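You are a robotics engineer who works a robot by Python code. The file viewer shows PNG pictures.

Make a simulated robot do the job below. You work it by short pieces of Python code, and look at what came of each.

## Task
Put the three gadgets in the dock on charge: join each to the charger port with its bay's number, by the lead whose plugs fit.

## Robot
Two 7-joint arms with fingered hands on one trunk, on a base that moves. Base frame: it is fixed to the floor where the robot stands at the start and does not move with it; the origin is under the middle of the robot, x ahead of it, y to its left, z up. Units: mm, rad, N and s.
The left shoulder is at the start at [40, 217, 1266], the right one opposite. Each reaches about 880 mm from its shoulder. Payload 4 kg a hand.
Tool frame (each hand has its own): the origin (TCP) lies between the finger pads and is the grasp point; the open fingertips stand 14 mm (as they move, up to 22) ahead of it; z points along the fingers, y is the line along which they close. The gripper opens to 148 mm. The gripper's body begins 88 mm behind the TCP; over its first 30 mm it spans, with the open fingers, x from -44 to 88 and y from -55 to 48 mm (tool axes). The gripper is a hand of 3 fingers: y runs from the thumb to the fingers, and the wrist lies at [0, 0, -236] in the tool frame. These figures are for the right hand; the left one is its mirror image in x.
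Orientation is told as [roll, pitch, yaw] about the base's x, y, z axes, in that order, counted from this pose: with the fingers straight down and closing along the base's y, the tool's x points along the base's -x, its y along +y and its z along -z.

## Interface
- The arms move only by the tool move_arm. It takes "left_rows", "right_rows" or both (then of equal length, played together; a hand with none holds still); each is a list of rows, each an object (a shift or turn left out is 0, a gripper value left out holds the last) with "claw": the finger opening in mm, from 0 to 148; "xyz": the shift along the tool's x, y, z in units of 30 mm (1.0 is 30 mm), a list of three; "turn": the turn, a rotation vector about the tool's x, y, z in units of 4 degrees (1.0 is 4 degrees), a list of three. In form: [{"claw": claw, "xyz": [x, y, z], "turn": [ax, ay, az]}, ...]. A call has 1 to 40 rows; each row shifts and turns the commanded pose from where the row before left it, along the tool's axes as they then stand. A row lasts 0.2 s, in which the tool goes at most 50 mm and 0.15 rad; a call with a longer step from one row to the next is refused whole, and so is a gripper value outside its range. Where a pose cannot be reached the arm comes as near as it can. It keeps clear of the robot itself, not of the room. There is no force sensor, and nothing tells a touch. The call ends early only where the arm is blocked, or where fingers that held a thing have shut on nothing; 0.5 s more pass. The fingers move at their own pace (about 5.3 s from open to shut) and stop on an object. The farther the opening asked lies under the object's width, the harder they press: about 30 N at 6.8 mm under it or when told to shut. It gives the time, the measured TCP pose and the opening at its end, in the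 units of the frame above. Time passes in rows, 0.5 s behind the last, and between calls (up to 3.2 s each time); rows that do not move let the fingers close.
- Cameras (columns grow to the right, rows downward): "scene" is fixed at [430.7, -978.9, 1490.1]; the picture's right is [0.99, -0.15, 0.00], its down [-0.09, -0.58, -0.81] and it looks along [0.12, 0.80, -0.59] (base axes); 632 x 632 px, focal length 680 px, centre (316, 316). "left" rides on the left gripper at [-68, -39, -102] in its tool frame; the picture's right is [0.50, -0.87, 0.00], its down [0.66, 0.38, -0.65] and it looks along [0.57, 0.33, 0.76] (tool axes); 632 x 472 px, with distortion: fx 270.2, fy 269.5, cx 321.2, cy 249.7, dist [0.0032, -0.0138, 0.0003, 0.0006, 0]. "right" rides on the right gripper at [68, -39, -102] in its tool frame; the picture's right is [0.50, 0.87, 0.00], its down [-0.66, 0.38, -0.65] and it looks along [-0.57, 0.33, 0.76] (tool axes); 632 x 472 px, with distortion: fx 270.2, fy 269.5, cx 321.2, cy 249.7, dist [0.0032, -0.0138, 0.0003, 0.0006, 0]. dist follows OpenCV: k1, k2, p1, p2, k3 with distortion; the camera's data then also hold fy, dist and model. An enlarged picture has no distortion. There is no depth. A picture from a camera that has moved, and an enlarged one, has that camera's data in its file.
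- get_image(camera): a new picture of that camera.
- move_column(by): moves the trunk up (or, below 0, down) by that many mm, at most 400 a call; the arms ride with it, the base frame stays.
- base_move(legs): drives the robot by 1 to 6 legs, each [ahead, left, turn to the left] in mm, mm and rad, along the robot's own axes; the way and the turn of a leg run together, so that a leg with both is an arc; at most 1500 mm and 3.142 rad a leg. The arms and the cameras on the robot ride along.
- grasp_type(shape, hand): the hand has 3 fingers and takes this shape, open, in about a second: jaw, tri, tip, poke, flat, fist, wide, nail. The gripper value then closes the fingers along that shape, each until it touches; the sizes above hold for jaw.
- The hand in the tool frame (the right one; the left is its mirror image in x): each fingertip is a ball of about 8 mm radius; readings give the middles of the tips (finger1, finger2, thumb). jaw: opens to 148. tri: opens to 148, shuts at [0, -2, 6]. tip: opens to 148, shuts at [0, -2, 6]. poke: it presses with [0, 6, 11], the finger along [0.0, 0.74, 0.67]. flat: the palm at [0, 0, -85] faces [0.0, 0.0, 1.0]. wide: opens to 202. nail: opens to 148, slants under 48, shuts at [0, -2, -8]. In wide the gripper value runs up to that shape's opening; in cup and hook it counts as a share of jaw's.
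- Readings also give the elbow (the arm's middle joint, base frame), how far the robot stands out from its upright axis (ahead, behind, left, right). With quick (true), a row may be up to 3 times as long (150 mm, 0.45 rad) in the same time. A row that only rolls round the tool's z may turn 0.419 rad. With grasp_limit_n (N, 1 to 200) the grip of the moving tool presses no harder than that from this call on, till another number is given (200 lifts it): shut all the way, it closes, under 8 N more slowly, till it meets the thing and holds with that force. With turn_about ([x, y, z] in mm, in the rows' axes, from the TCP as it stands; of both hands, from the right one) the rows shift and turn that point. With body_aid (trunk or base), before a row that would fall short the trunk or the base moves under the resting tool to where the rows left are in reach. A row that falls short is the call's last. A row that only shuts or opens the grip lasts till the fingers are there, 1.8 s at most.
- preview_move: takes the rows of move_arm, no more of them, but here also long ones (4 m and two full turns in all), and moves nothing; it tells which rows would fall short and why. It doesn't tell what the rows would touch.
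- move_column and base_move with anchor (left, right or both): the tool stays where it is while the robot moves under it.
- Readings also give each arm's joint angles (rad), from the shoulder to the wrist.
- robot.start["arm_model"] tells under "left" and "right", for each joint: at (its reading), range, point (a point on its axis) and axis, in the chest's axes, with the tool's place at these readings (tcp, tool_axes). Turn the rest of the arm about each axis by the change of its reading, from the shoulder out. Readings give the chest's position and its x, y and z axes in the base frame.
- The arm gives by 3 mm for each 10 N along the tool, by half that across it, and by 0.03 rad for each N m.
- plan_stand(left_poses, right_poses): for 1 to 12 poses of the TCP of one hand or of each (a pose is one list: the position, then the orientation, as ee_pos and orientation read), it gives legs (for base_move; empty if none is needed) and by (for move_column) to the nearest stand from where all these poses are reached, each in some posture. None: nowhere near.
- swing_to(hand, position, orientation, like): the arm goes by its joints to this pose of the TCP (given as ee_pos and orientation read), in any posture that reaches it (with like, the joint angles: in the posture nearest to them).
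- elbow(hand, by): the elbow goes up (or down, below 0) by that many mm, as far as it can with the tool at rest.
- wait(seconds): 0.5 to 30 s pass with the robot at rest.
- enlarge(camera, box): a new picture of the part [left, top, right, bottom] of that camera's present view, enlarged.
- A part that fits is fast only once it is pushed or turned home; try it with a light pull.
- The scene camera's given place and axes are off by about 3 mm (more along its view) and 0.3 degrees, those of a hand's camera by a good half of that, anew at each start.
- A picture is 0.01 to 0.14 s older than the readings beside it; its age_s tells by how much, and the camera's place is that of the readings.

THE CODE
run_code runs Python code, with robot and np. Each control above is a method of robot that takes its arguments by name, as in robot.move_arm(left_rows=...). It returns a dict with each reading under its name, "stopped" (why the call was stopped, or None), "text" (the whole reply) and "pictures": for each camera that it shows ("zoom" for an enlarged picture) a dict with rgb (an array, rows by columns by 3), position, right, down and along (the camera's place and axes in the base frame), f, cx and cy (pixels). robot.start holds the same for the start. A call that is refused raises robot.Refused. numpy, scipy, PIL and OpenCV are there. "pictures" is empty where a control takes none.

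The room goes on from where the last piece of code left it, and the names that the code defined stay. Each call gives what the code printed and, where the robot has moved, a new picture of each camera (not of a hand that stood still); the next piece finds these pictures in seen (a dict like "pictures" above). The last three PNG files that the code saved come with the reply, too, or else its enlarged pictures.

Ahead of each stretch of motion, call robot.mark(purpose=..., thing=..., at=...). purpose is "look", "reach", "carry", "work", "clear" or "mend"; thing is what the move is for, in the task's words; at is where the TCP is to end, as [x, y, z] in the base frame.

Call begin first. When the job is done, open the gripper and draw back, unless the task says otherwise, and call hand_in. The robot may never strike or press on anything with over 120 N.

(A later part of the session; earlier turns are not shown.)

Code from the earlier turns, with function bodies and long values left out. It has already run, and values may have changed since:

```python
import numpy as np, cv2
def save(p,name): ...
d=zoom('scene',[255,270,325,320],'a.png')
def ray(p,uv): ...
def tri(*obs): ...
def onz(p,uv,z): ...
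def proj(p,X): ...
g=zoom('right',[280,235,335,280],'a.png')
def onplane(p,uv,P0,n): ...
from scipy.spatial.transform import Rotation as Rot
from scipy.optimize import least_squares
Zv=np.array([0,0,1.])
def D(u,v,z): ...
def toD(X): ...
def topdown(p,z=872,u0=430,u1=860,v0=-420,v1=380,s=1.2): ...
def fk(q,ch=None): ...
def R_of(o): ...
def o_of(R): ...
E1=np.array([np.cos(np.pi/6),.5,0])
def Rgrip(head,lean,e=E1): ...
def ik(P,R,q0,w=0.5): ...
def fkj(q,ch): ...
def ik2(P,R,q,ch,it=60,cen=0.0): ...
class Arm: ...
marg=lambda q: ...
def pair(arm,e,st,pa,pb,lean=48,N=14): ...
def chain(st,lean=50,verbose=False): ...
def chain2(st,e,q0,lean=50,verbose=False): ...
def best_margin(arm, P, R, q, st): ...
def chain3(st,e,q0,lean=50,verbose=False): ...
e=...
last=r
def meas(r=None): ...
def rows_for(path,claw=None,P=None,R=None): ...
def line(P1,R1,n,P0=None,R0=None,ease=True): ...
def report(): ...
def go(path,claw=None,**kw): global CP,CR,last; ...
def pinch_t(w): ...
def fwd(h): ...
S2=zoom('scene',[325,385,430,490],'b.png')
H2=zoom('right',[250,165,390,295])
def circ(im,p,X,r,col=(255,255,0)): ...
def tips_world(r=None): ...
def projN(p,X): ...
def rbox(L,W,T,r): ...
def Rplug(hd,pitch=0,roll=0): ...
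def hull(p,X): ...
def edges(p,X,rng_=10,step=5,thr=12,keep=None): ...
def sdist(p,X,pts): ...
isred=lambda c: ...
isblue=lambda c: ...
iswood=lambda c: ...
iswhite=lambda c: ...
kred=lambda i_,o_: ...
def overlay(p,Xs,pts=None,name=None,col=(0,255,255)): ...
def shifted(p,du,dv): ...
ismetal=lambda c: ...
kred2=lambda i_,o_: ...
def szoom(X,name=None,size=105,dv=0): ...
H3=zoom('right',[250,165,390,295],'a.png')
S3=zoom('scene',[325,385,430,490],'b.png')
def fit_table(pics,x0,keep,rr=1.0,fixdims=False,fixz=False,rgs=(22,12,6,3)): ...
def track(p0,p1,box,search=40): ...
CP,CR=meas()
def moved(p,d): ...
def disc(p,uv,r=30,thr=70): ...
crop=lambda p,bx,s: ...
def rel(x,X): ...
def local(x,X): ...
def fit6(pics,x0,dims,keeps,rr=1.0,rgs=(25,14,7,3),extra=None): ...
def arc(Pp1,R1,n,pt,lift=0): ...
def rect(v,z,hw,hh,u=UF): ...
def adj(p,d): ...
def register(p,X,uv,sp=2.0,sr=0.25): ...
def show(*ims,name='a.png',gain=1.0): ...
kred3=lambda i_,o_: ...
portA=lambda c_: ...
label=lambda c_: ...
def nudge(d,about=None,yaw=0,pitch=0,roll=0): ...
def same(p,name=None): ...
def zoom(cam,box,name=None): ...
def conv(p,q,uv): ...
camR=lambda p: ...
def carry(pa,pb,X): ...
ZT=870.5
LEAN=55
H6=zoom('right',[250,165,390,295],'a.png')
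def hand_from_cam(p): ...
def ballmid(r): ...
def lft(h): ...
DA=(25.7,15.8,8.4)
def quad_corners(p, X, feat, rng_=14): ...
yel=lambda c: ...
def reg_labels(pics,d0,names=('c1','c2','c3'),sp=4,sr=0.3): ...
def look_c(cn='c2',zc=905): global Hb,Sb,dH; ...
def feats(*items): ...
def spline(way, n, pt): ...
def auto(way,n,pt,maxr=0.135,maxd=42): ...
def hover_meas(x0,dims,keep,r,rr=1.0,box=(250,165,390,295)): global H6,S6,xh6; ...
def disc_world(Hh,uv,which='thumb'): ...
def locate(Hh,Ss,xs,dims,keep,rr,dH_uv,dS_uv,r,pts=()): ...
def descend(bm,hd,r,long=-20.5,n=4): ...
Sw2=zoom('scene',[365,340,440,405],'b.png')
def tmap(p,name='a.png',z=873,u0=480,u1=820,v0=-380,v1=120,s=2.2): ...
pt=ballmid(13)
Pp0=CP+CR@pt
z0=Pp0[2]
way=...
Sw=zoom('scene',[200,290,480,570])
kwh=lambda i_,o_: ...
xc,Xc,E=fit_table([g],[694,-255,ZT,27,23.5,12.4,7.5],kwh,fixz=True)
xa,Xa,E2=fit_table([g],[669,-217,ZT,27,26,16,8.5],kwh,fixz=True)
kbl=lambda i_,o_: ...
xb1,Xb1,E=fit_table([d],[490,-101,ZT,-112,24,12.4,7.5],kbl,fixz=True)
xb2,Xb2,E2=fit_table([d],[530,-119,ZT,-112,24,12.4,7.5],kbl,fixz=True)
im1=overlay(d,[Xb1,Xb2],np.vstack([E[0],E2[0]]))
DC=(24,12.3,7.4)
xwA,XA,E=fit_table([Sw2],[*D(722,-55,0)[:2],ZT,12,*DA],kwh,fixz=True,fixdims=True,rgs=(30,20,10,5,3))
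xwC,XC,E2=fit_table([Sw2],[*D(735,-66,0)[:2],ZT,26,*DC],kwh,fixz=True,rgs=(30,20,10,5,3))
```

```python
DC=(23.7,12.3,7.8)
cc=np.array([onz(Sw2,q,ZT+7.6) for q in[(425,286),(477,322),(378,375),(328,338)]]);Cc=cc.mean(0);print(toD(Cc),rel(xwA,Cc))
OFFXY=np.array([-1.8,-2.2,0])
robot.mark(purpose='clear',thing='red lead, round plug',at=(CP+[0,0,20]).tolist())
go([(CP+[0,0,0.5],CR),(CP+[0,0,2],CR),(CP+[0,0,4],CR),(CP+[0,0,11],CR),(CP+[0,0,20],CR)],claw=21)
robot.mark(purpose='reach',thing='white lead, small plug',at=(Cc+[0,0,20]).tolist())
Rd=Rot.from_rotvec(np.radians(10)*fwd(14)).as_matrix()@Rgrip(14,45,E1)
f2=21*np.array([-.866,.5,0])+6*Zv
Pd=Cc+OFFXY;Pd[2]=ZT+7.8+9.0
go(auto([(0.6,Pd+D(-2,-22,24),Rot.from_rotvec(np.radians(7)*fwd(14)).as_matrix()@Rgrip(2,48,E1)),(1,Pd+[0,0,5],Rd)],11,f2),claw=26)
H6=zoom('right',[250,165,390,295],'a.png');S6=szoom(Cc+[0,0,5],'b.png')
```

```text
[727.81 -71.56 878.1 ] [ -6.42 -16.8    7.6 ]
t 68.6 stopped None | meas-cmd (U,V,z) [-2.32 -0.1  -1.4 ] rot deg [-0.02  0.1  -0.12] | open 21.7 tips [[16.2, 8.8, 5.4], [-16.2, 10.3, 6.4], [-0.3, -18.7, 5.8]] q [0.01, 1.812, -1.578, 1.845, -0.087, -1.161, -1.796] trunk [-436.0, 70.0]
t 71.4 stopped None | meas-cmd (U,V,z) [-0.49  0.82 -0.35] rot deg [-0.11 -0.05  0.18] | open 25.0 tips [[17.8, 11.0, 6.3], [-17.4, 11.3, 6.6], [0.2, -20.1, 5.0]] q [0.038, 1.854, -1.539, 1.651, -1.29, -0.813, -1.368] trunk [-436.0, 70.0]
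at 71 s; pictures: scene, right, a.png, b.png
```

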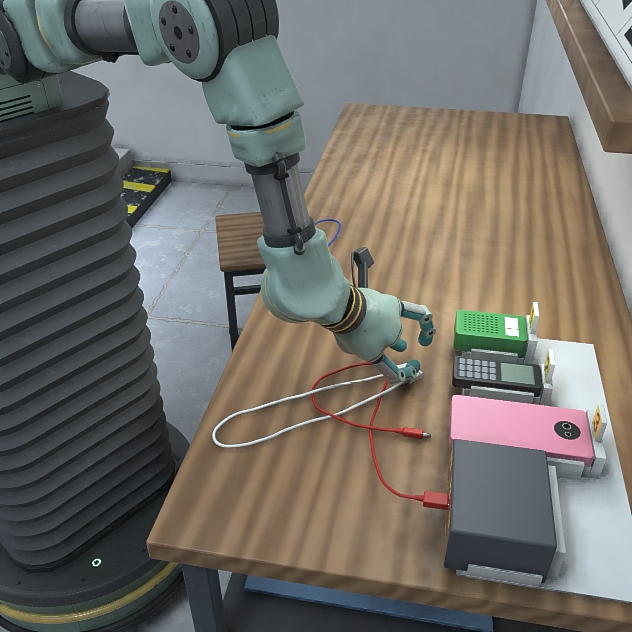

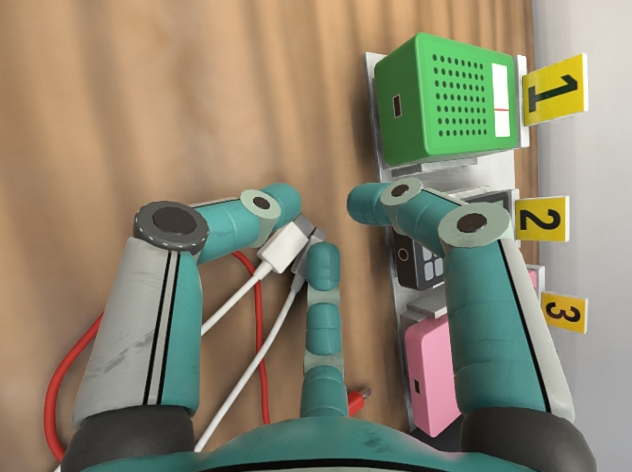

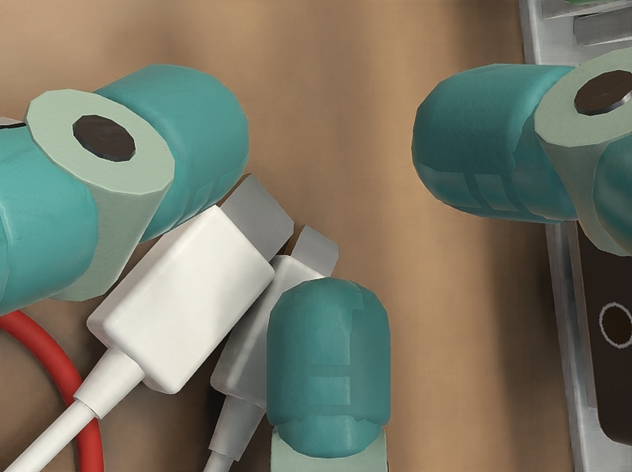

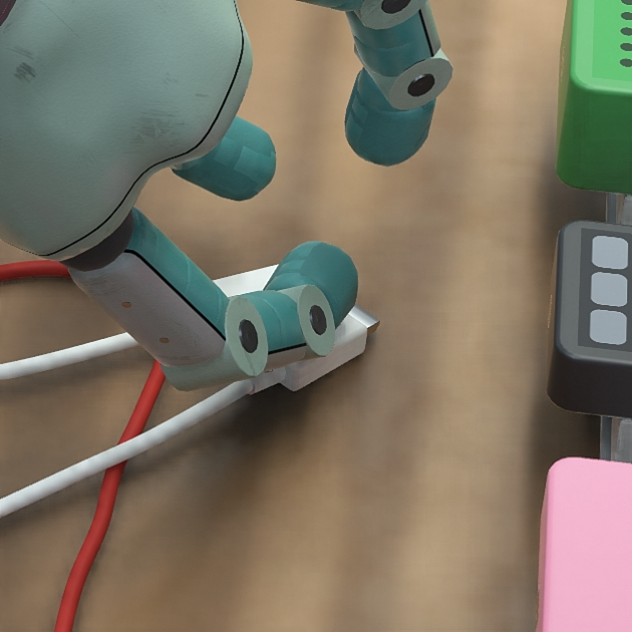

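```python
kwh2=lambda i_,o_:iswhite(i_)&(iswood(o_)|(np.ptp(o_,axis=1)<20))&(o_.sum(1)<0.8*i_.sum(1))
xh6,Xh6,E2=fit_table([H6],[xwA[0]-1.2,xwA[1]-1.3,873.5,xwA[3],26,16,8.5],kwh2,fixdims=True);overlay(H6,[Xh6],E2[0],'a.png')
P,R=hand_from_cam(H6);print('f2 rel A',rel(xh6,P+R@f2),'C centre',rel(xwA,Cc))
G1=zoom('right',[365,25,530,175],'b.png');G2=zoom('right',[375,225,465,295],'c.png');G3=zoom('right',[385,355,455,410])
```

```text
[ 667.05 -290.65  870.52   13.92   25.99   16.02    8.5 ] [83] [2.03]
f2 rel A [ -6.52 -12.48  25.85] C centre [ -6.42 -16.8    7.6 ]
at 71 s; pictures: a.png, b.png, c.png
```

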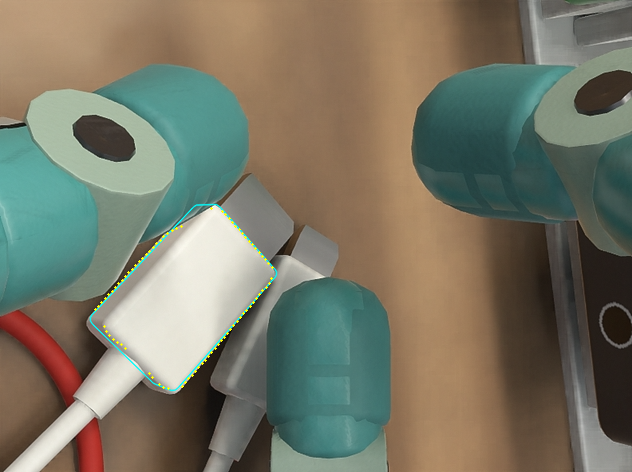

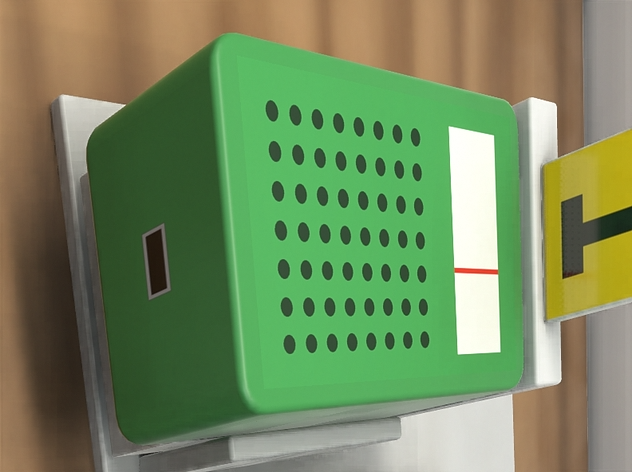

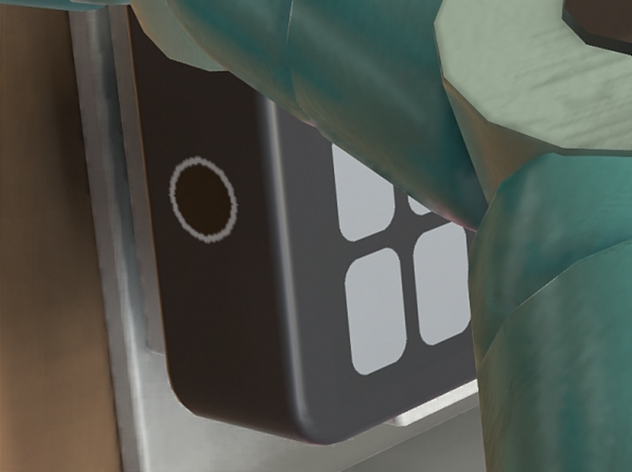

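```python
hA=14
P1=CP-1.5*fwd(hA)-2*lft(hA)+[0,0,-6.3]
robot.mark(purpose='work',thing='white lead, small plug slid aside',at=(P1-22*lft(hA)).tolist())
path=line(P1,CR,3)+line(P1-22*lft(hA),CR,7,P1,CR)
go(path)
H7=same(H6,'a.png');S7=same(S6,'b.png')
```

```text
t 73.6 stopped None | meas-cmd (U,V,z) [-0.31  1.04 -0.15] rot deg [-0.11 -0.05  0.07] | open 25.3 tips [[17.8, 11.0, 6.3], [-18.2, 10.2, 5.7], [0.2, -20.1, 5.0]] q [0.026, 1.817, -1.571, 1.546, -1.354, -0.862, -1.246] trunk [-436.0, 70.0]
at 74 s; pictures: scene, right, a.png, b.png
```

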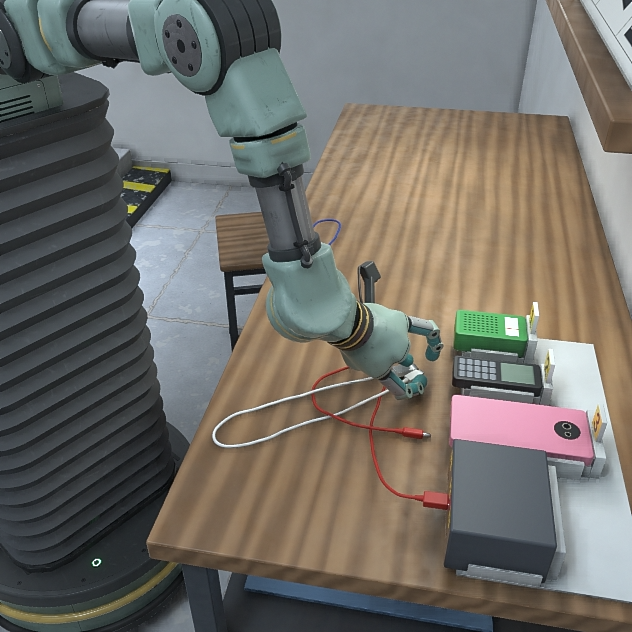

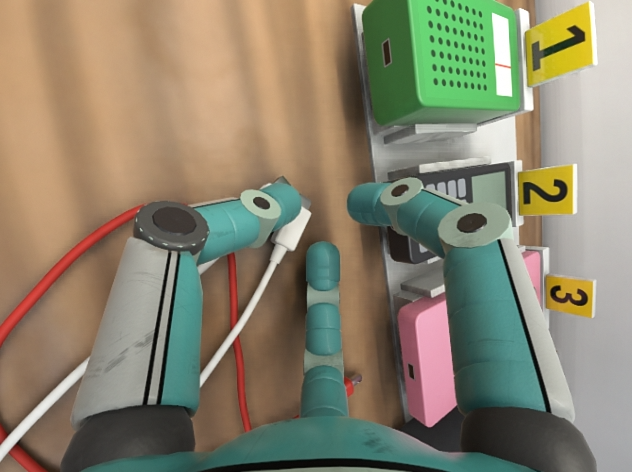

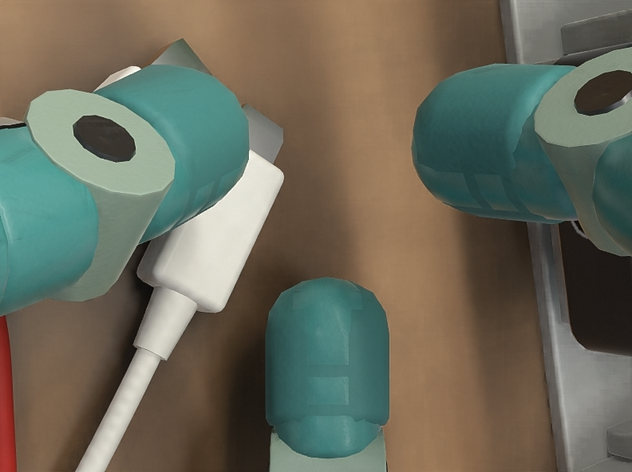

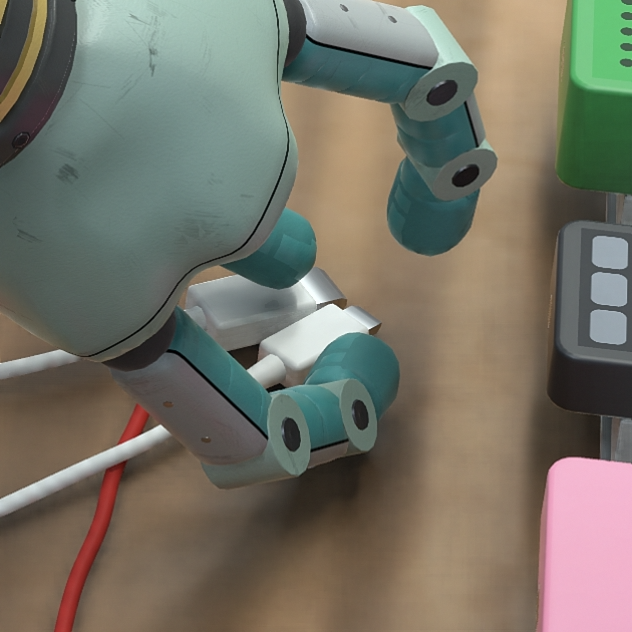

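```python
def locate_pts(Hh,Ss,x,hpts,discs,r):
    # hpts: (uv, world point); discs: (finger, uv in scene) using the thumb's disc seen by the hand camera
    P,R=hand_from_cam(Hh);dt=R.T@(disc_world(Hh,disc(Hh,(104,138),45,80))-P);rad,zz=-dt[1],dt[2]
    def dpos(ang,side):
        er=np.array([np.cos(np.radians(ang)),np.sin(np.radians(ang)),0]);return P+R@(rad*er+side*8.6*np.cross(Zv,er)+zz*Zv)
    DD={'thumb':dpos(-90,1),'f1far':dpos(30,1),'f2':dpos(150,-1)}
    fun=lambda d:np.concatenate([proj(moved(Hh,d),X)-uv for uv,X in hpts]+[proj(Ss,DD[n]+d)-disc(Ss,uv,22,85) for n,uv in discs])
    s=least_squares(fun,np.zeros(3));d=s.x;print('d',d,'res',s.fun.round(1),'disc',dt)
    print('ball mid',rel(x,P+d+R@ballmid(r)),'f2',rel(x,P+d+R@(r*np.array([-.866,.5,0])+6*Zv)));return P+d,R
Pn,Rn=locate_pts(H7,S7,xwA,[((150,353),onz(Sw2,(309,398),874.5)),((283,130),onz(S7,(381,324),875))],[('f1far',(466,175)),('f2',(360,415))],21)
Pm,Rm=locate_pts(H6,S6,xwA,[((222,452),onz(Sw2,(309,398),874.5)),((338,245),onz(S6,(380,323),875))],[('f1far',(421,85)),('f2',(318,320))],21)
```

```text
d [ 5.35  2.02 -5.53] res [-13.9  -5.3   2.3  11.2 -17.9  24.7  -0.2 -17.3] disc [  8.1  -31.96 -12.74]
ball mid [ -5.87 -21.8   15.25] f2 [ -5.82 -39.71  12.07]
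d [ 3.38  0.41 -5.79] res [-12.1  -4.    0.4   9.8 -16.4  23.7   0.1 -16.7] disc [  8.1  -31.98 -12.71]
ball mid [-4.12  1.23 23.29] f2 [ -4.08 -16.67  20.09]
at 74 s; pictures: none, as the robot has not moved
```

```python
def pl(x,l_): return np.array([x[0],x[1],x[2]+x[6]/2])+Rplug(x[3])@np.array(l_)
FR=[(H7,S7,(104,138),[((150,353),(249,381)),((283,130),(381,324))],[('f1far',(466,175)),('f2',(360,415))]),
    (H6,S6,(104,138),[((222,452),(249,383)),((338,245),(380,323))],[('f1far',(421,85)),('f2',(318,320))]),
    (H3,S3,(91,134),[((317,107),(353,471)),((360,168),(291,471)),((343,74),(354,511)),((379,128),(296,511))],[('thumb',(480,278)),('f2',(129,302))]),
    (H2,S2,(89,132),[((254,72),(353,471)),((295,126),(291,471)),((279,43),(354,511)),((314,93),(296,511))],[('thumb',(489,165)),('f2',(133,185))])]
FR=[(Hh,Ss,disc(Hh,t,45,80),pp,[(n,disc(Ss,uv,22,85)) for n,uv in dd]) for Hh,Ss,t,pp,dd in FR]
print([f[4] for f in FR])
ANG={'thumb':(-90,1),'f1far':(30,1),'f2':(150,-1),'f1':(30,-1)}
def dloc(n,rad,zz,h):
    ang,side=ANG[n];er=np.array([np.cos(np.radians(ang)),np.sin(np.radians(ang)),0]);return rad*er+side*h*np.cross(Zv,er)+zz*Zv
def fun(v):
    ct=np.array([v[0],v[1],-100.56]);h=v[2];o=[]
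    for k_,(Hh,Ss,t,pp,dd) in enumerate(FR):
        rad,zz=v[3:5] if k_<2 else v[5:7];Hm=moved(Hh,v[7+3*k_:10+3*k_]);R=hand_from_cam(Hm)[1];P=Hm['position']-R@ct
        o.append(proj(Hm,P+R@dloc('thumb',rad,zz,h))-t)
        o.append(proj(Hm,P+R@dloc('f1',rad,zz,h))-((603,93) if k_<2 else (613,88)))
        for n,uv in dd: o.append(proj(Ss,P+R@dloc(n,rad,zz,h))-uv)
        for uh,us in pp:
            o1,d1=ray(Hm,uh);o2,d2=ray(Ss,us);n_=np.cross(d1,d2);o.append([5*(o1-o2)@n_/np.linalg.norm(n_)])
        o.append(v[7+3*k_:10+3*k_]/20)
    return np.concatenate(o)
s=least_squares(fun,np.r_[65,-39.3,8.5,32,-12.7,33,-13,np.zeros(12)]);print(s.x,s.fun.round(1))
for k_,(Hh,Ss,t,pp,dd) in enumerate(FR):
    Hm=moved(Hh,s.x[7+3*k_:10+3*k_]);print([tri((Hm,uh),(Ss,us))[0] for uh,us in pp])
```

```text
[[('f1far', array([465.92, 176.26])), ('f2', array([360.48, 414.97]))], [('f1far', array([421.43,  85.86])), ('f2', array([318.29, 320.12]))], [('thumb', array([480.16, 278.33])), ('f2', array([129.23, 302.73]))], [('thumb', array([488.38, 165.71])), ('f2', array([133.4 , 184.48]))]]
[ 64.51 -41.47   6.79  35.02  -7.72  36.12  -7.97  -0.37  -7.32   6.41  -2.35  -8.95   5.75  -2.57 -11.91  14.07  -4.08 -12.95  16.99] [ -3.2 -22.9   0.4  23.9   1.3   3.7   4.2  -5.   -6.    0.6  -0.   -0.4   0.3  -2.9 -22.6   0.4  23.9   1.6   3.3   3.6  -4.7  -5.6   0.6  -0.1  -0.4   0.3
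   0.6 -21.5   0.8  25.5   6.9  15.2   1.8 -10.7  -1.1  -3.4  -3.   -2.8  -0.1  -0.6   0.7   2.2 -20.4   0.8  25.5   6.2  14.4   1.  -11.   -0.2  -2.2  -2.3
  -3.7  -0.2  -0.6   0.8]
[array([ 643.72, -326.2 ,  884.94]), array([ 679.39, -309.39,  882.76])]
[array([ 643.73, -326.46,  884.58]), array([ 679.06, -309.55,  883.24])]
[array([ 585.34, -467.54,  894.19]), array([ 573.42, -465.96,  894.61]), array([ 583.55, -475.68,  892.58]), array([ 572.69, -474.26,  892.83])]
[array([ 585.01, -468.9 ,  895.71]), array([ 573.13, -467.35,  896.11]), array([ 583.18, -477.1 ,  894.2 ]), array([ 572.24, -475.55,  894.42])]
at 74 s; pictures: none, as the robot has not moved
```

```python
F1uv=[disc(f[0],(603,93),28,80) for f in FR[:2]]+[np.array([613.5,88])]*2;print(F1uv)
def fun(v):
    ct=np.array([v[0],v[1],-100.56]);o=[]
    for k_,(Hh,Ss,t,pp,dd) in enumerate(FR):
        dr=0 if k_<2 else 1.1;pt_=(v[3]+dr,v[4],v[2]);pf=(v[5]+dr,v[6],v[7])
        Hm=moved(Hh,v[8+3*k_:11+3*k_]);R=hand_from_cam(Hm)[1];P=Hm['position']-R@ct
        o.append(proj(Hm,P+R@dloc('thumb',*pt_))-t)
        o.append(proj(Hm,P+R@dloc('f1',*pf))-F1uv[k_])
        for n,uv in dd: o.append(proj(Ss,P+R@dloc(n,*(pt_ if n=='thumb' else pf)))-uv)
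        for uh,us in pp:
            o1,d1=ray(Hm,uh);o2,d2=ray(Ss,us);n_=np.cross(d1,d2);o.append([5*(o1-o2)@n_/np.linalg.norm(n_)])
        o.append(v[8+3*k_:11+3*k_]/3)
    return np.concatenate(o)
s=least_squares(fun,np.r_[65,-39.3,8.5,32,-12.7,33,-8,8.5,np.zeros(12)]);v=s.x;print(v,s.fun.round(1))
for k_,(Hh,Ss,t,pp,dd) in enumerate(FR):
    Hm=moved(Hh,v[8+3*k_:11+3*k_]);R=hand_from_cam(Hm)[1];P=Hm['position']-R@np.array([v[0],v[1],-100.56]);r_=21 if k_<2 else 22
    print([tri((Hm,uh),(Ss,us))[0] for uh,us in pp[:2]],'f2',P+R@dloc('f2',r_,6,0),'th',P+R@dloc('thumb',r_,6,0))
```

```text
[array([603.06,  92.96]), array([603.11,  93.03]), array([613.5,  88. ]), array([613.5,  88. ])]
[ 64.37 -38.55   8.57  31.51 -14.63  37.29  -9.92   8.34   3.13  -0.58  -1.15   1.39  -1.18  -2.42  -0.45  -1.91  -2.12  -1.51  -2.     0.32] [-2.2 -0.1  0.2 -0.2  0.2  0.8 -0.4 -0.3 -1.5  1.8  1.  -0.2 -0.4 -1.9  0.2  0.2 -0.2  0.4  0.7 -0.9 -0.1 -1.2  1.9  0.5 -0.4 -0.8  1.4 -0.1  0.1  0.   0.8
  0.5 -0.2 -0.3  0.6  0.6 -2.1  0.2 -0.2 -0.6 -0.7  3.1  0.9  0.1  0.   1.1  0.2  0.5  0.4  0.8  0.9 -1.9 -1.4 -0.5 -0.7  0.1]
[array([ 646.5 , -319.06,  878.42]), array([ 682.08, -302.4 ,  876.48])] f2 [ 668.63 -328.3   887.26] th [ 659.9  -293.57  893.62]
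[array([ 646.82, -318.29,  877.11]), array([ 682.17, -301.46,  875.97])] f2 [ 664.99 -304.53  894.26] th [ 656.28 -269.8   900.67]
[array([ 589.  , -455.97,  880.58]), array([ 577.01, -454.43,  880.84])] f2 [ 568.1  -431.16  881.99] th [ 605.74 -437.07  882.06]
[array([ 588.81, -456.66,  881.37]), array([ 576.84, -455.13,  881.64])] f2 [ 569.76 -422.65  905.67] th [ 607.29 -429.27  905.66]
at 74 s; pictures: none, as the robot has not moved
```

```python
CAMT2=np.array([64.37,-38.55,-100.56])
robot.mark(purpose='mend',thing='white lead, small plug slid aside',at=(CP+[0,0,-2.3]).tolist())
Pe=CP.copy();L_=lft(hA)
path=[(Pe+4*L_+[0,0,2],CR),(Pe+13*L_+[0,0,3],CR),(Pe+20*L_+[0,0,2.5],CR),(Pe+21*L_+[0,0,0],CR),(Pe+21*L_+[0,0,-2.3],CR)]
path+=line(Pe-1*L_+[0,0,-2.3],CR,7,path[-1][0],CR)
go(path)
H8=same(H6,'a.png');S8=same(S6,'b.png')
```

```text
t 76.5 stopped None | meas-cmd (U,V,z) [ 0.33  0.91 -0.75] rot deg [-0.11 -0.05  0.07] | open 25.4 tips [[17.8, 11.0, 6.3], [-18.7, 10.4, 5.9], [0.2, -20.1, 5.0]] q [0.023, 1.808, -1.567, 1.531, -1.361, -0.86, -1.236] trunk [-436.0, 70.0]
at 77 s; pictures: scene, a.png, b.png
```

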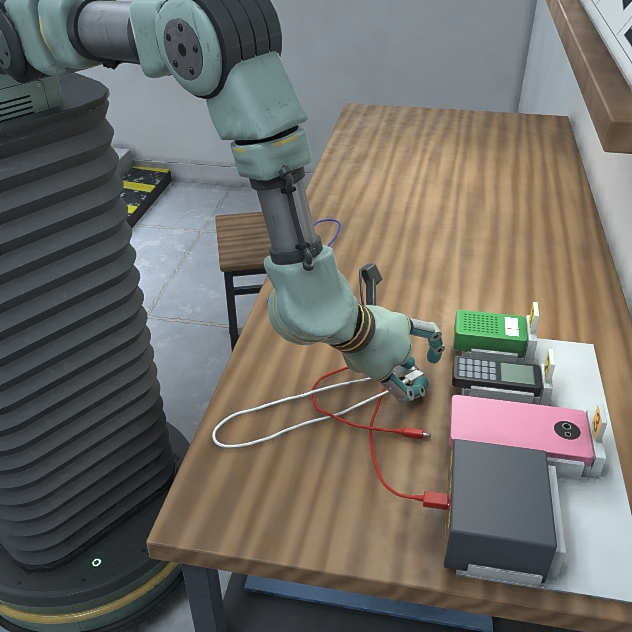

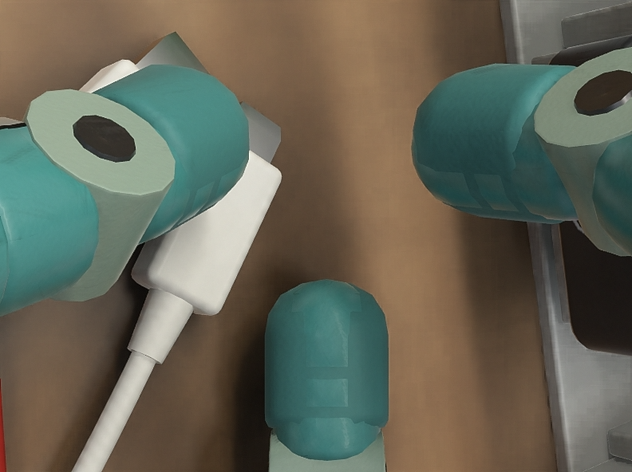

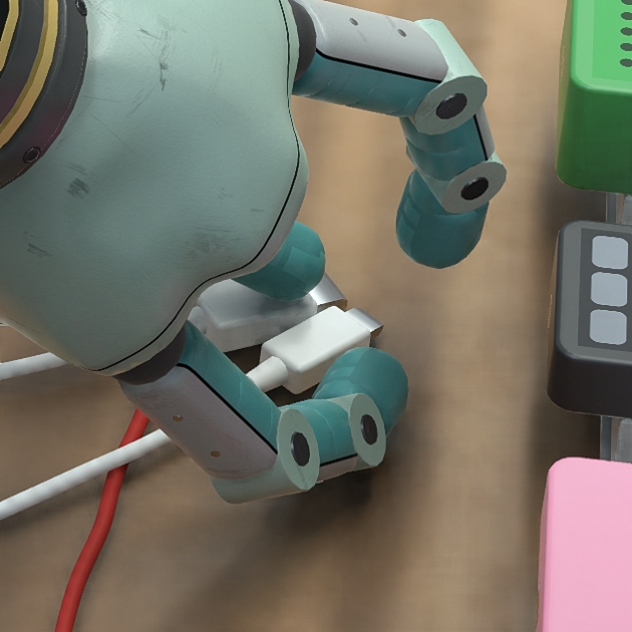

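```python
def Aw(x_,y_,z_): return xwA[:3]+x_*fwd(xwA[3])+y_*lft(xwA[3])+[0,0,z_]
def hand_loc(Hh,Ss,hpts,discs,f1uv,show=True):
    R=hand_from_cam(Hh)[1];P=Hh['position']-R@CAMT2;n=R@np.array([.5,-.866,0])
    dt=R.T@(onplane(Hh,f1uv,P+8.34*n,n)-P);rad,zz=dt@E1,dt[2]
    fun=lambda d:np.concatenate([proj(moved(Hh,d),X)-uv for uv,X in hpts]+[proj(Ss,P+d+R@dloc(n_,rad,zz,8.34))-disc(Ss,uv,22,85) for n_,uv in discs])
    s=least_squares(fun,np.zeros(3));print('d',s.x,'res',s.fun.round(1),'rad,z',rad,zz);return P+s.x,R
Pn,Rn=hand_loc(H8,S8,[((146,357),onz(S8,(250,384),874.5)),((281,130),onz(S8,(383,326),875))],[('f1far',(475,187)),('f2',(369,429))],(603,93))
print('f2',rel(xwA,Pn+Rn@f2));ERR=CP-Pn;print('cmd-true',ERR)
Rp_=Rgrip(-1,40,E1);f2w=dloc('f2',32,6,0)
Pf=CP+CR@f2w
go(auto([(0.3,Pf+[0,0,17],CR),(0.8,Aw(-33,-13,24)+ERR,Rp_),(1,Aw(-33,-13,17)+ERR,Rp_)],10,f2w),claw=[26,30]+[48]*8)
H9=zoom('right',[250,160,420,310],'a.png');S9=same(S6,'b.png')
```

```text
d [ 3.55  1.28 -4.75] res [-5.  -7.8  4.5  9.2 -0.4  3.3 -0.5 -0.9] rad,z 37.252982891054 -9.914324388250186
f2 [ -5.3  -40.06  11.05]
cmd-true [-3.93 -4.49  2.13]
t 78.9 stopped None | meas-cmd (U,V,z) [0.32 1.55 0.79] rot deg [-0.1   0.09 -0.15] | open 46.9 tips [[27.9, 16.6, 6.2], [-27.3, 15.8, 5.6], [1.4, -31.8, 6.1]] q [-0.108, 1.923, -1.325, 1.944, -0.454, -0.737, -2.077] trunk [-436.0, 70.0]
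at 79 s; pictures: scene, right, a.png, b.png
```

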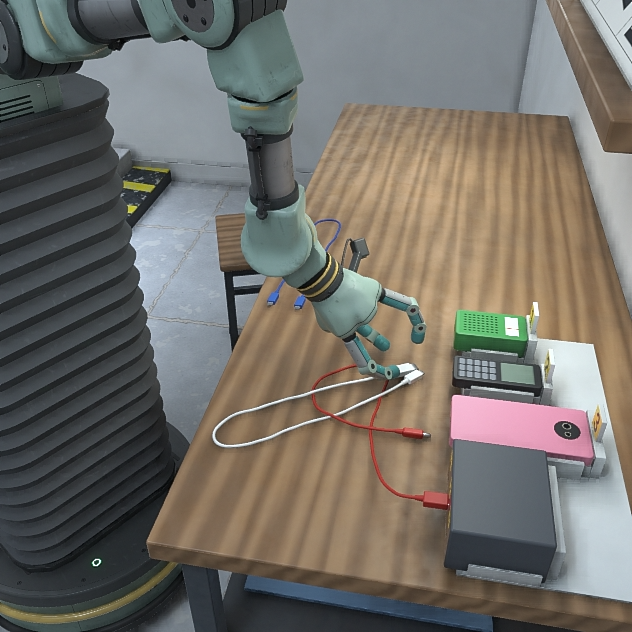

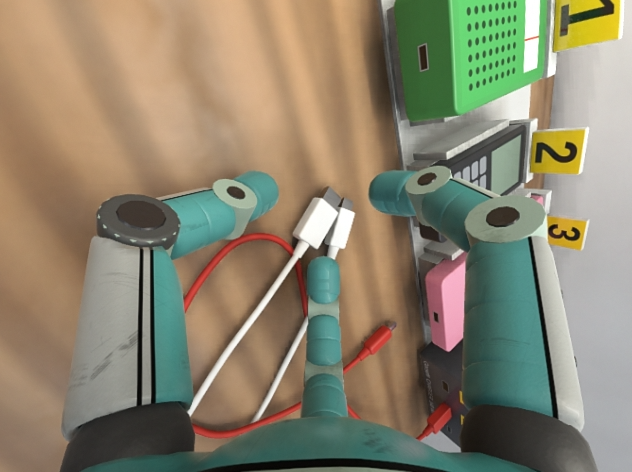

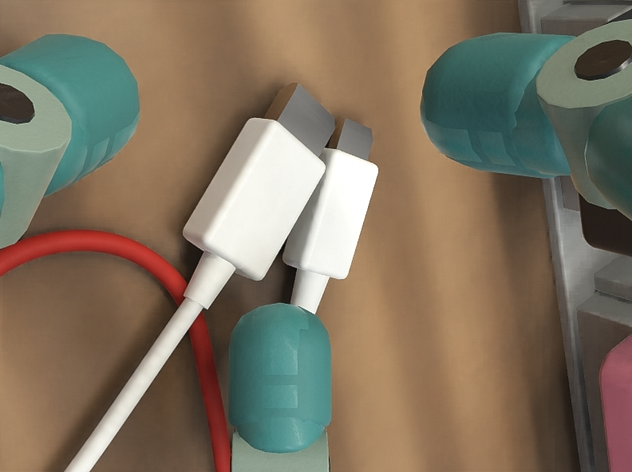

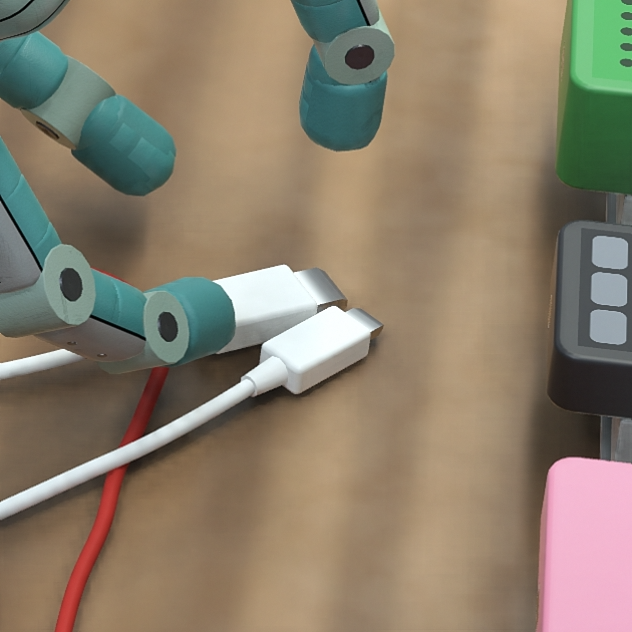

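```python
Pn,Rn=hand_loc(H9,S9,[((298,82),onz(S9,(320,268),875.3)),((334,120),onz(S9,(346,297),875.3)),((372,128),onz(S9,(383,325),874.6)),((195,303),onz(Sw2,(198,325),876.5))],[('f1far',(359,56)),('f2',(168,325))],disc(H9,(604,60),28,80))
print('f2',rel(xwA,Pn+Rn@f2w),'thumb',rel(xwA,Pn+Rn@dloc('thumb',32,6,0)),'cmd-true',CP-Pn)
Hm=moved(H9,Pn-(H9['position']-Rn@CAMT2))
print('red',[rel(xwA,onz(Hm,q,872.3))[:2] for q in[(5,260),(80,240),(160,268),(203,350),(217,430)]])
print('C boot end',rel(xwA,onz(S9,(250,384),875.5)))
```

```text
d [ 2.03  1.47 -2.48] res [-4.3 -0.  -0.9 -4.8  1.7  4.1  2.8  1.5  0.2  1.1 -1.4 -0.7] rad,z 47.268288551746885 -10.617481640340536
f2 [-34.43 -12.03  18.65] thumb [-19.97  41.48  18.76] cmd-true [-2.41 -5.03  0.42]
red [array([-45.39,  32.05]), array([-36.43,  22.84]), array([-33.31,   6.78]), array([-42.28, -10.78]), array([-54.74, -23.91])]
C boot end [-26.07 -24.56   5.  ]
at 79 s; pictures: none, as the robot has not moved
```

```python
ERR=CP-Pn
W=lambda x_,y_,z_:(Aw(x_,y_,z_)+ERR-CR@f2w,CR)
robot.mark(purpose='work',thing='white lead, small plug pushed aside',at=W(-17,-28,9)[0].tolist())
go([W(-33.5,-13.5,15),W(-33,-14,11),W(-33,-14.5,9),W(-31,-18,9),W(-28,-22,9),W(-24,-25,9),W(-20,-27.5,9),W(-17,-28.5,9)])
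H10=same(H9,'a.png');S10=same(S6,'b.png')
```

```text
t 80.9 stopped None | meas-cmd (U,V,z) [-1.07  1.32 -0.61] rot deg [-0.    0.13 -0.15] | open 47.7 tips [[27.9, 16.6, 6.2], [-27.3, 15.8, 5.6], [-0.3, -30.9, 5.9]] q [-0.106, 1.885, -1.299, 1.838, -0.51, -0.651, -2.063] trunk [-436.0, 70.0]
at 81 s; pictures: scene, right, a.png, b.png
```

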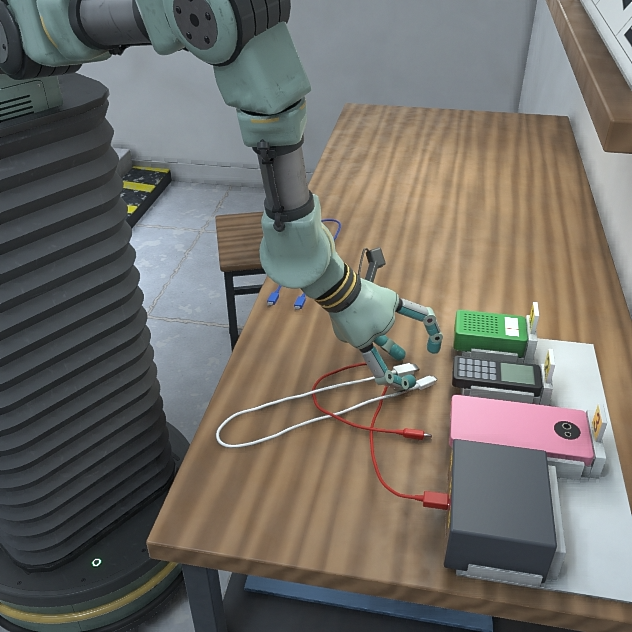

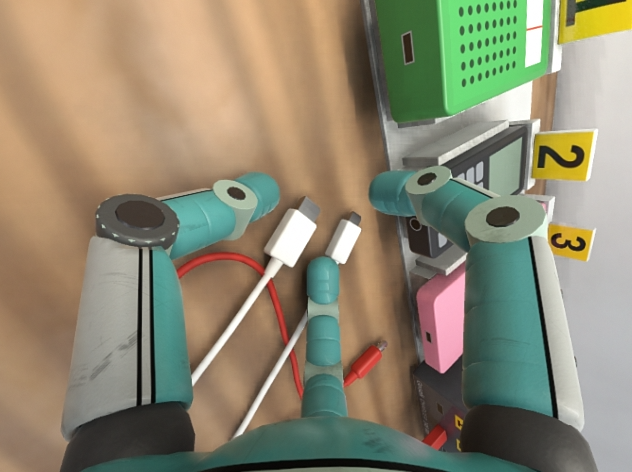

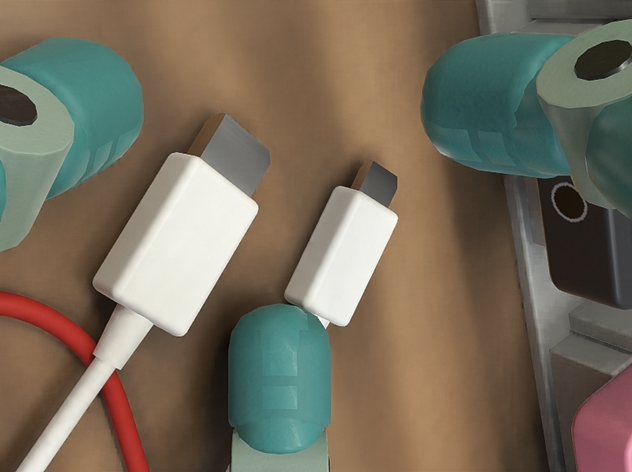

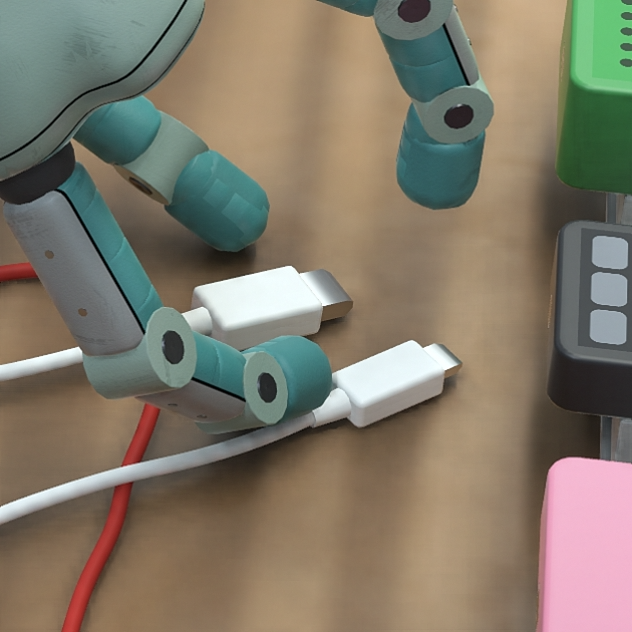

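```python
kw=lambda i_,o_:(i_[:,0]<1.27*i_[:,2])&(i_.min(1)>75)&(i_[:,1]<i_[:,0]+12)&(o_[:,0]>1.3*o_[:,2])&iswood(o_)
xwA,XA,E=fit_table([S10],[667.5,-288,ZT,8,*DA],kw,fixz=True,fixdims=True)
xh6,Xh6,E2=fit_table([H10],[xwA[0]-1.5,xwA[1]-1.5,873,xwA[3],26,16,8.5],kw,fixdims=True)
show(overlay(H10,[Xh6],E2[0]),overlay(S10,[XA],E[0]))
P,R=hand_from_cam(H10);print('old cal: f2',rel(xh6,P+R@f2w),'mid21',rel(xh6,P+R@ballmid(21)))
Pn,Rn=hand_loc(H10,S10,[((226,113),onz(S10,(329,271),875.3)),((271,152),onz(S10,(352,300),875.3))],[('f1far',(458,116)),('f2',(268,388))],disc(H10,(604,60),28,80))
print('f2',rel(xwA,Pn+Rn@f2w),'thumb',rel(xwA,Pn+Rn@dloc('thumb',32,6,0)),'cmd-true',CP-Pn,track(H9,H10,(10,45,135,190)))
```

```text
[ 668.58 -289.13  870.5     9.66   25.7    15.8     8.4 ] [31] [0.71]
[ 666.44 -290.1   873.36   14.25   26.     16.      8.5 ] [70] [0.35]
old cal: f2 [-19.02 -26.47   8.7 ] mid21 [-7.56 -0.89 12.29]
d [ 1.91  1.24 -3.29] res [-0.5  1.  -0.9  0.  -0.6  1.7 -1.6 -0.8] rad,z 47.27783039622923 -10.617285986219446
f2 [-16.69 -26.62   8.39] thumb [-6.23 27.81  8.51] cmd-true [-1.72 -5.32  0.99] [2.57 2.4  0.92]
at 81 s; pictures: a.png
```

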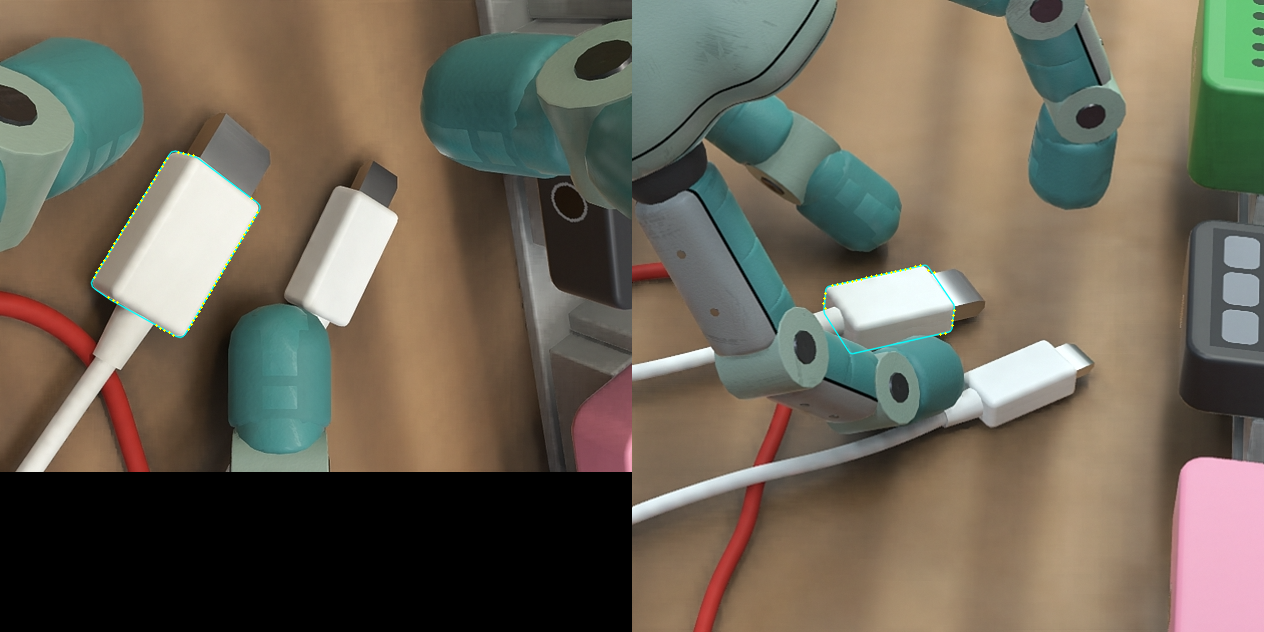

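```python
Hm=moved(H10,Pn-(H10['position']-Rn@CAMT2))
x6,X6,E=fit6([Hm,S10],[*(xwA[:3]+[0,0,4.2]),12,-3,0],(25.9,15.9,8.45),[kw,kw],rgs=(8,4,3))
xwA=np.array([x6[0],x6[1],ZT,x6[3],*DA]);ERR=CP-Pn
pt=ballmid(21);Rg=Rgrip(xwA[3],49,E1)
robot.mark(purpose='reach',thing='white lead, wide plug',at=(Aw(-21,0,8.2)+ERR-Rg@pt).tolist())
print(rel(xwA,CP+CR@pt-ERR))
go(auto([(0.35,Aw(-11,0,14)+ERR,Rgrip(3,43,E1)),(0.8,Aw(-20.5,0,11)+ERR,Rgrip(xwA[3]-.5,48.7,E1)),(1,Aw(-21,0,9.2)+ERR,Rg)],7,pt),claw=27)
H7=zoom('right',[250,165,390,295],'a.png');S7=same(S6,'b.png')
```

```text
[ 668.22 -288.86  874.33   12.76   -2.71    0.49] [71, 30] [0.25, 0.65]
[-7.02 -0.2  11.97]
t 82.9 stopped None | meas-cmd (U,V,z) [ 0.01  0.84 -0.75] rot deg [ 0.01 -0.1   0.28] | open 26.1 tips [[18.7, 10.7, 6.0], [-18.2, 11.3, 5.1], [0.6, -22.4, 5.2]] q [-0.023, 1.81, -1.536, 1.754, -0.887, -0.965, -1.778] trunk [-436.0, 70.0]
at 83 s; pictures: scene, right, a.png, b.png
```

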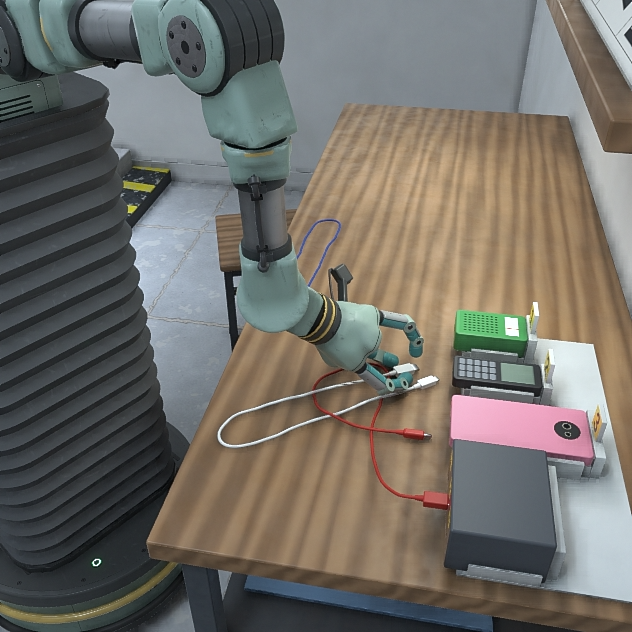

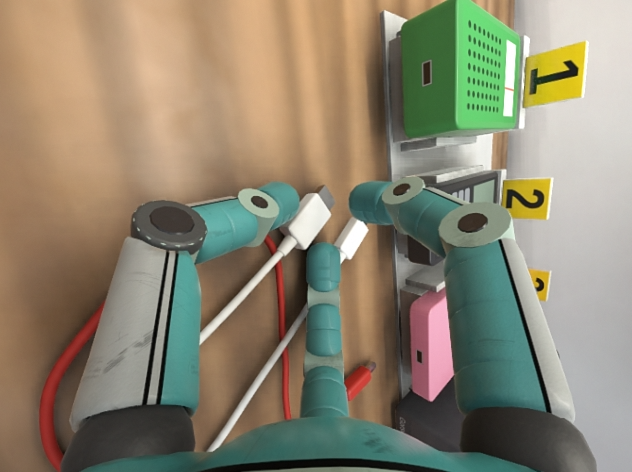

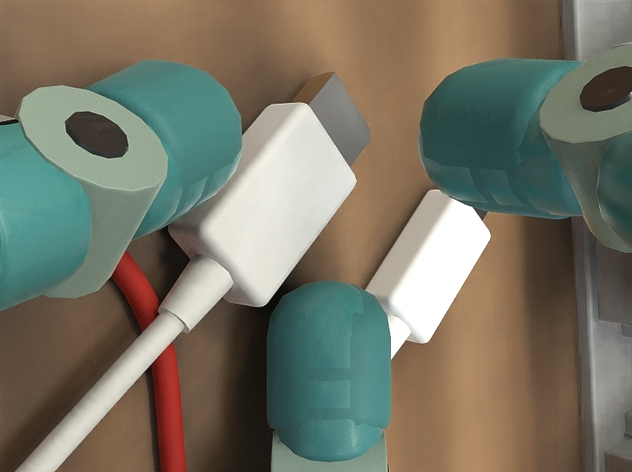

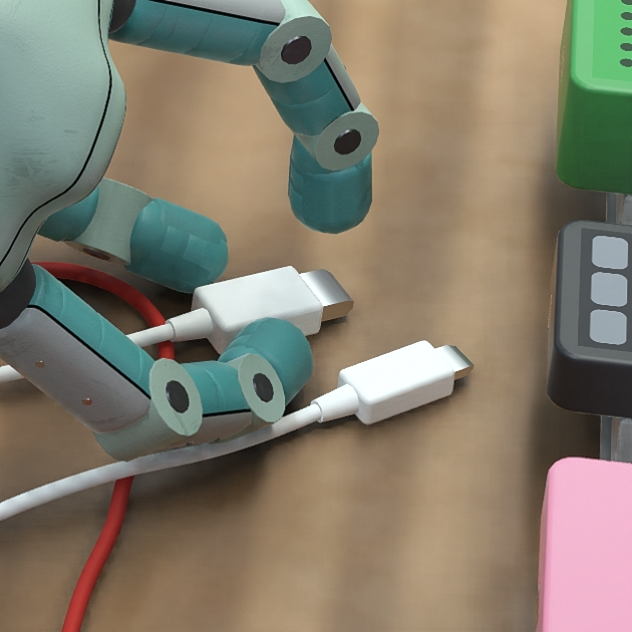

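```python
Pn,Rn=hand_loc(H7,S7,[((334,71),onz(S7,(329,271),875.0)),((371,127),onz(S7,(352,300),875.0))],[('f1far',(347,140)),('f2',(263,388))],disc(H7,(608,90),24,80))
bm=rel(xwA,Pn+Rn@ballmid(21.5));print(bm)
if abs(bm[1])<2 and -23<bm[0]<-18 and bm[2]<11:
    dz=-np.clip(bm[2]-8.2+0.9,0.8,2.5)
    go([(CP+[0,0,dz*s]-s*bm[1]*lft(xwA[3]),CR) for s in(0.4,0.8,1,1,1)],claw=8,grasp_limit_n=5)
    H8=same(H7,'c.png')
    if last['right_opening']>12:
        robot.mark(purpose='carry',thing='white lead, wide plug to charger port 1',at=D(750,-264,917).tolist())
        go(line(CP+D(0,0,12),CR,3))
    H9=same(H7,'a.png');S9=same(S7,'b.png')
```

```text
d [ 4.02  2.6  -5.22] res [-0.2 -0.3 -1.2  1.2 -0.8  1.6 -1.1  0.1] rad,z 37.8782932651249 -9.820445362589822
[-19.04  -0.26   8.19]
t 84.5 stopped None | meas-cmd (U,V,z) [ 0.25 -0.29  0.24] rot deg [-0.19 -0.17 -0.01] | open 11.1 tips [[6.7, 4.0, 3.8], [-13.5, 11.0, 7.2], [-0.3, -14.3, 6.0]] q [-0.024, 1.812, -1.536, 1.754, -0.887, -0.965, -1.778] trunk [-436.0, 70.0]
at 85 s; pictures: scene, right, c.png, a.png, b.png
```

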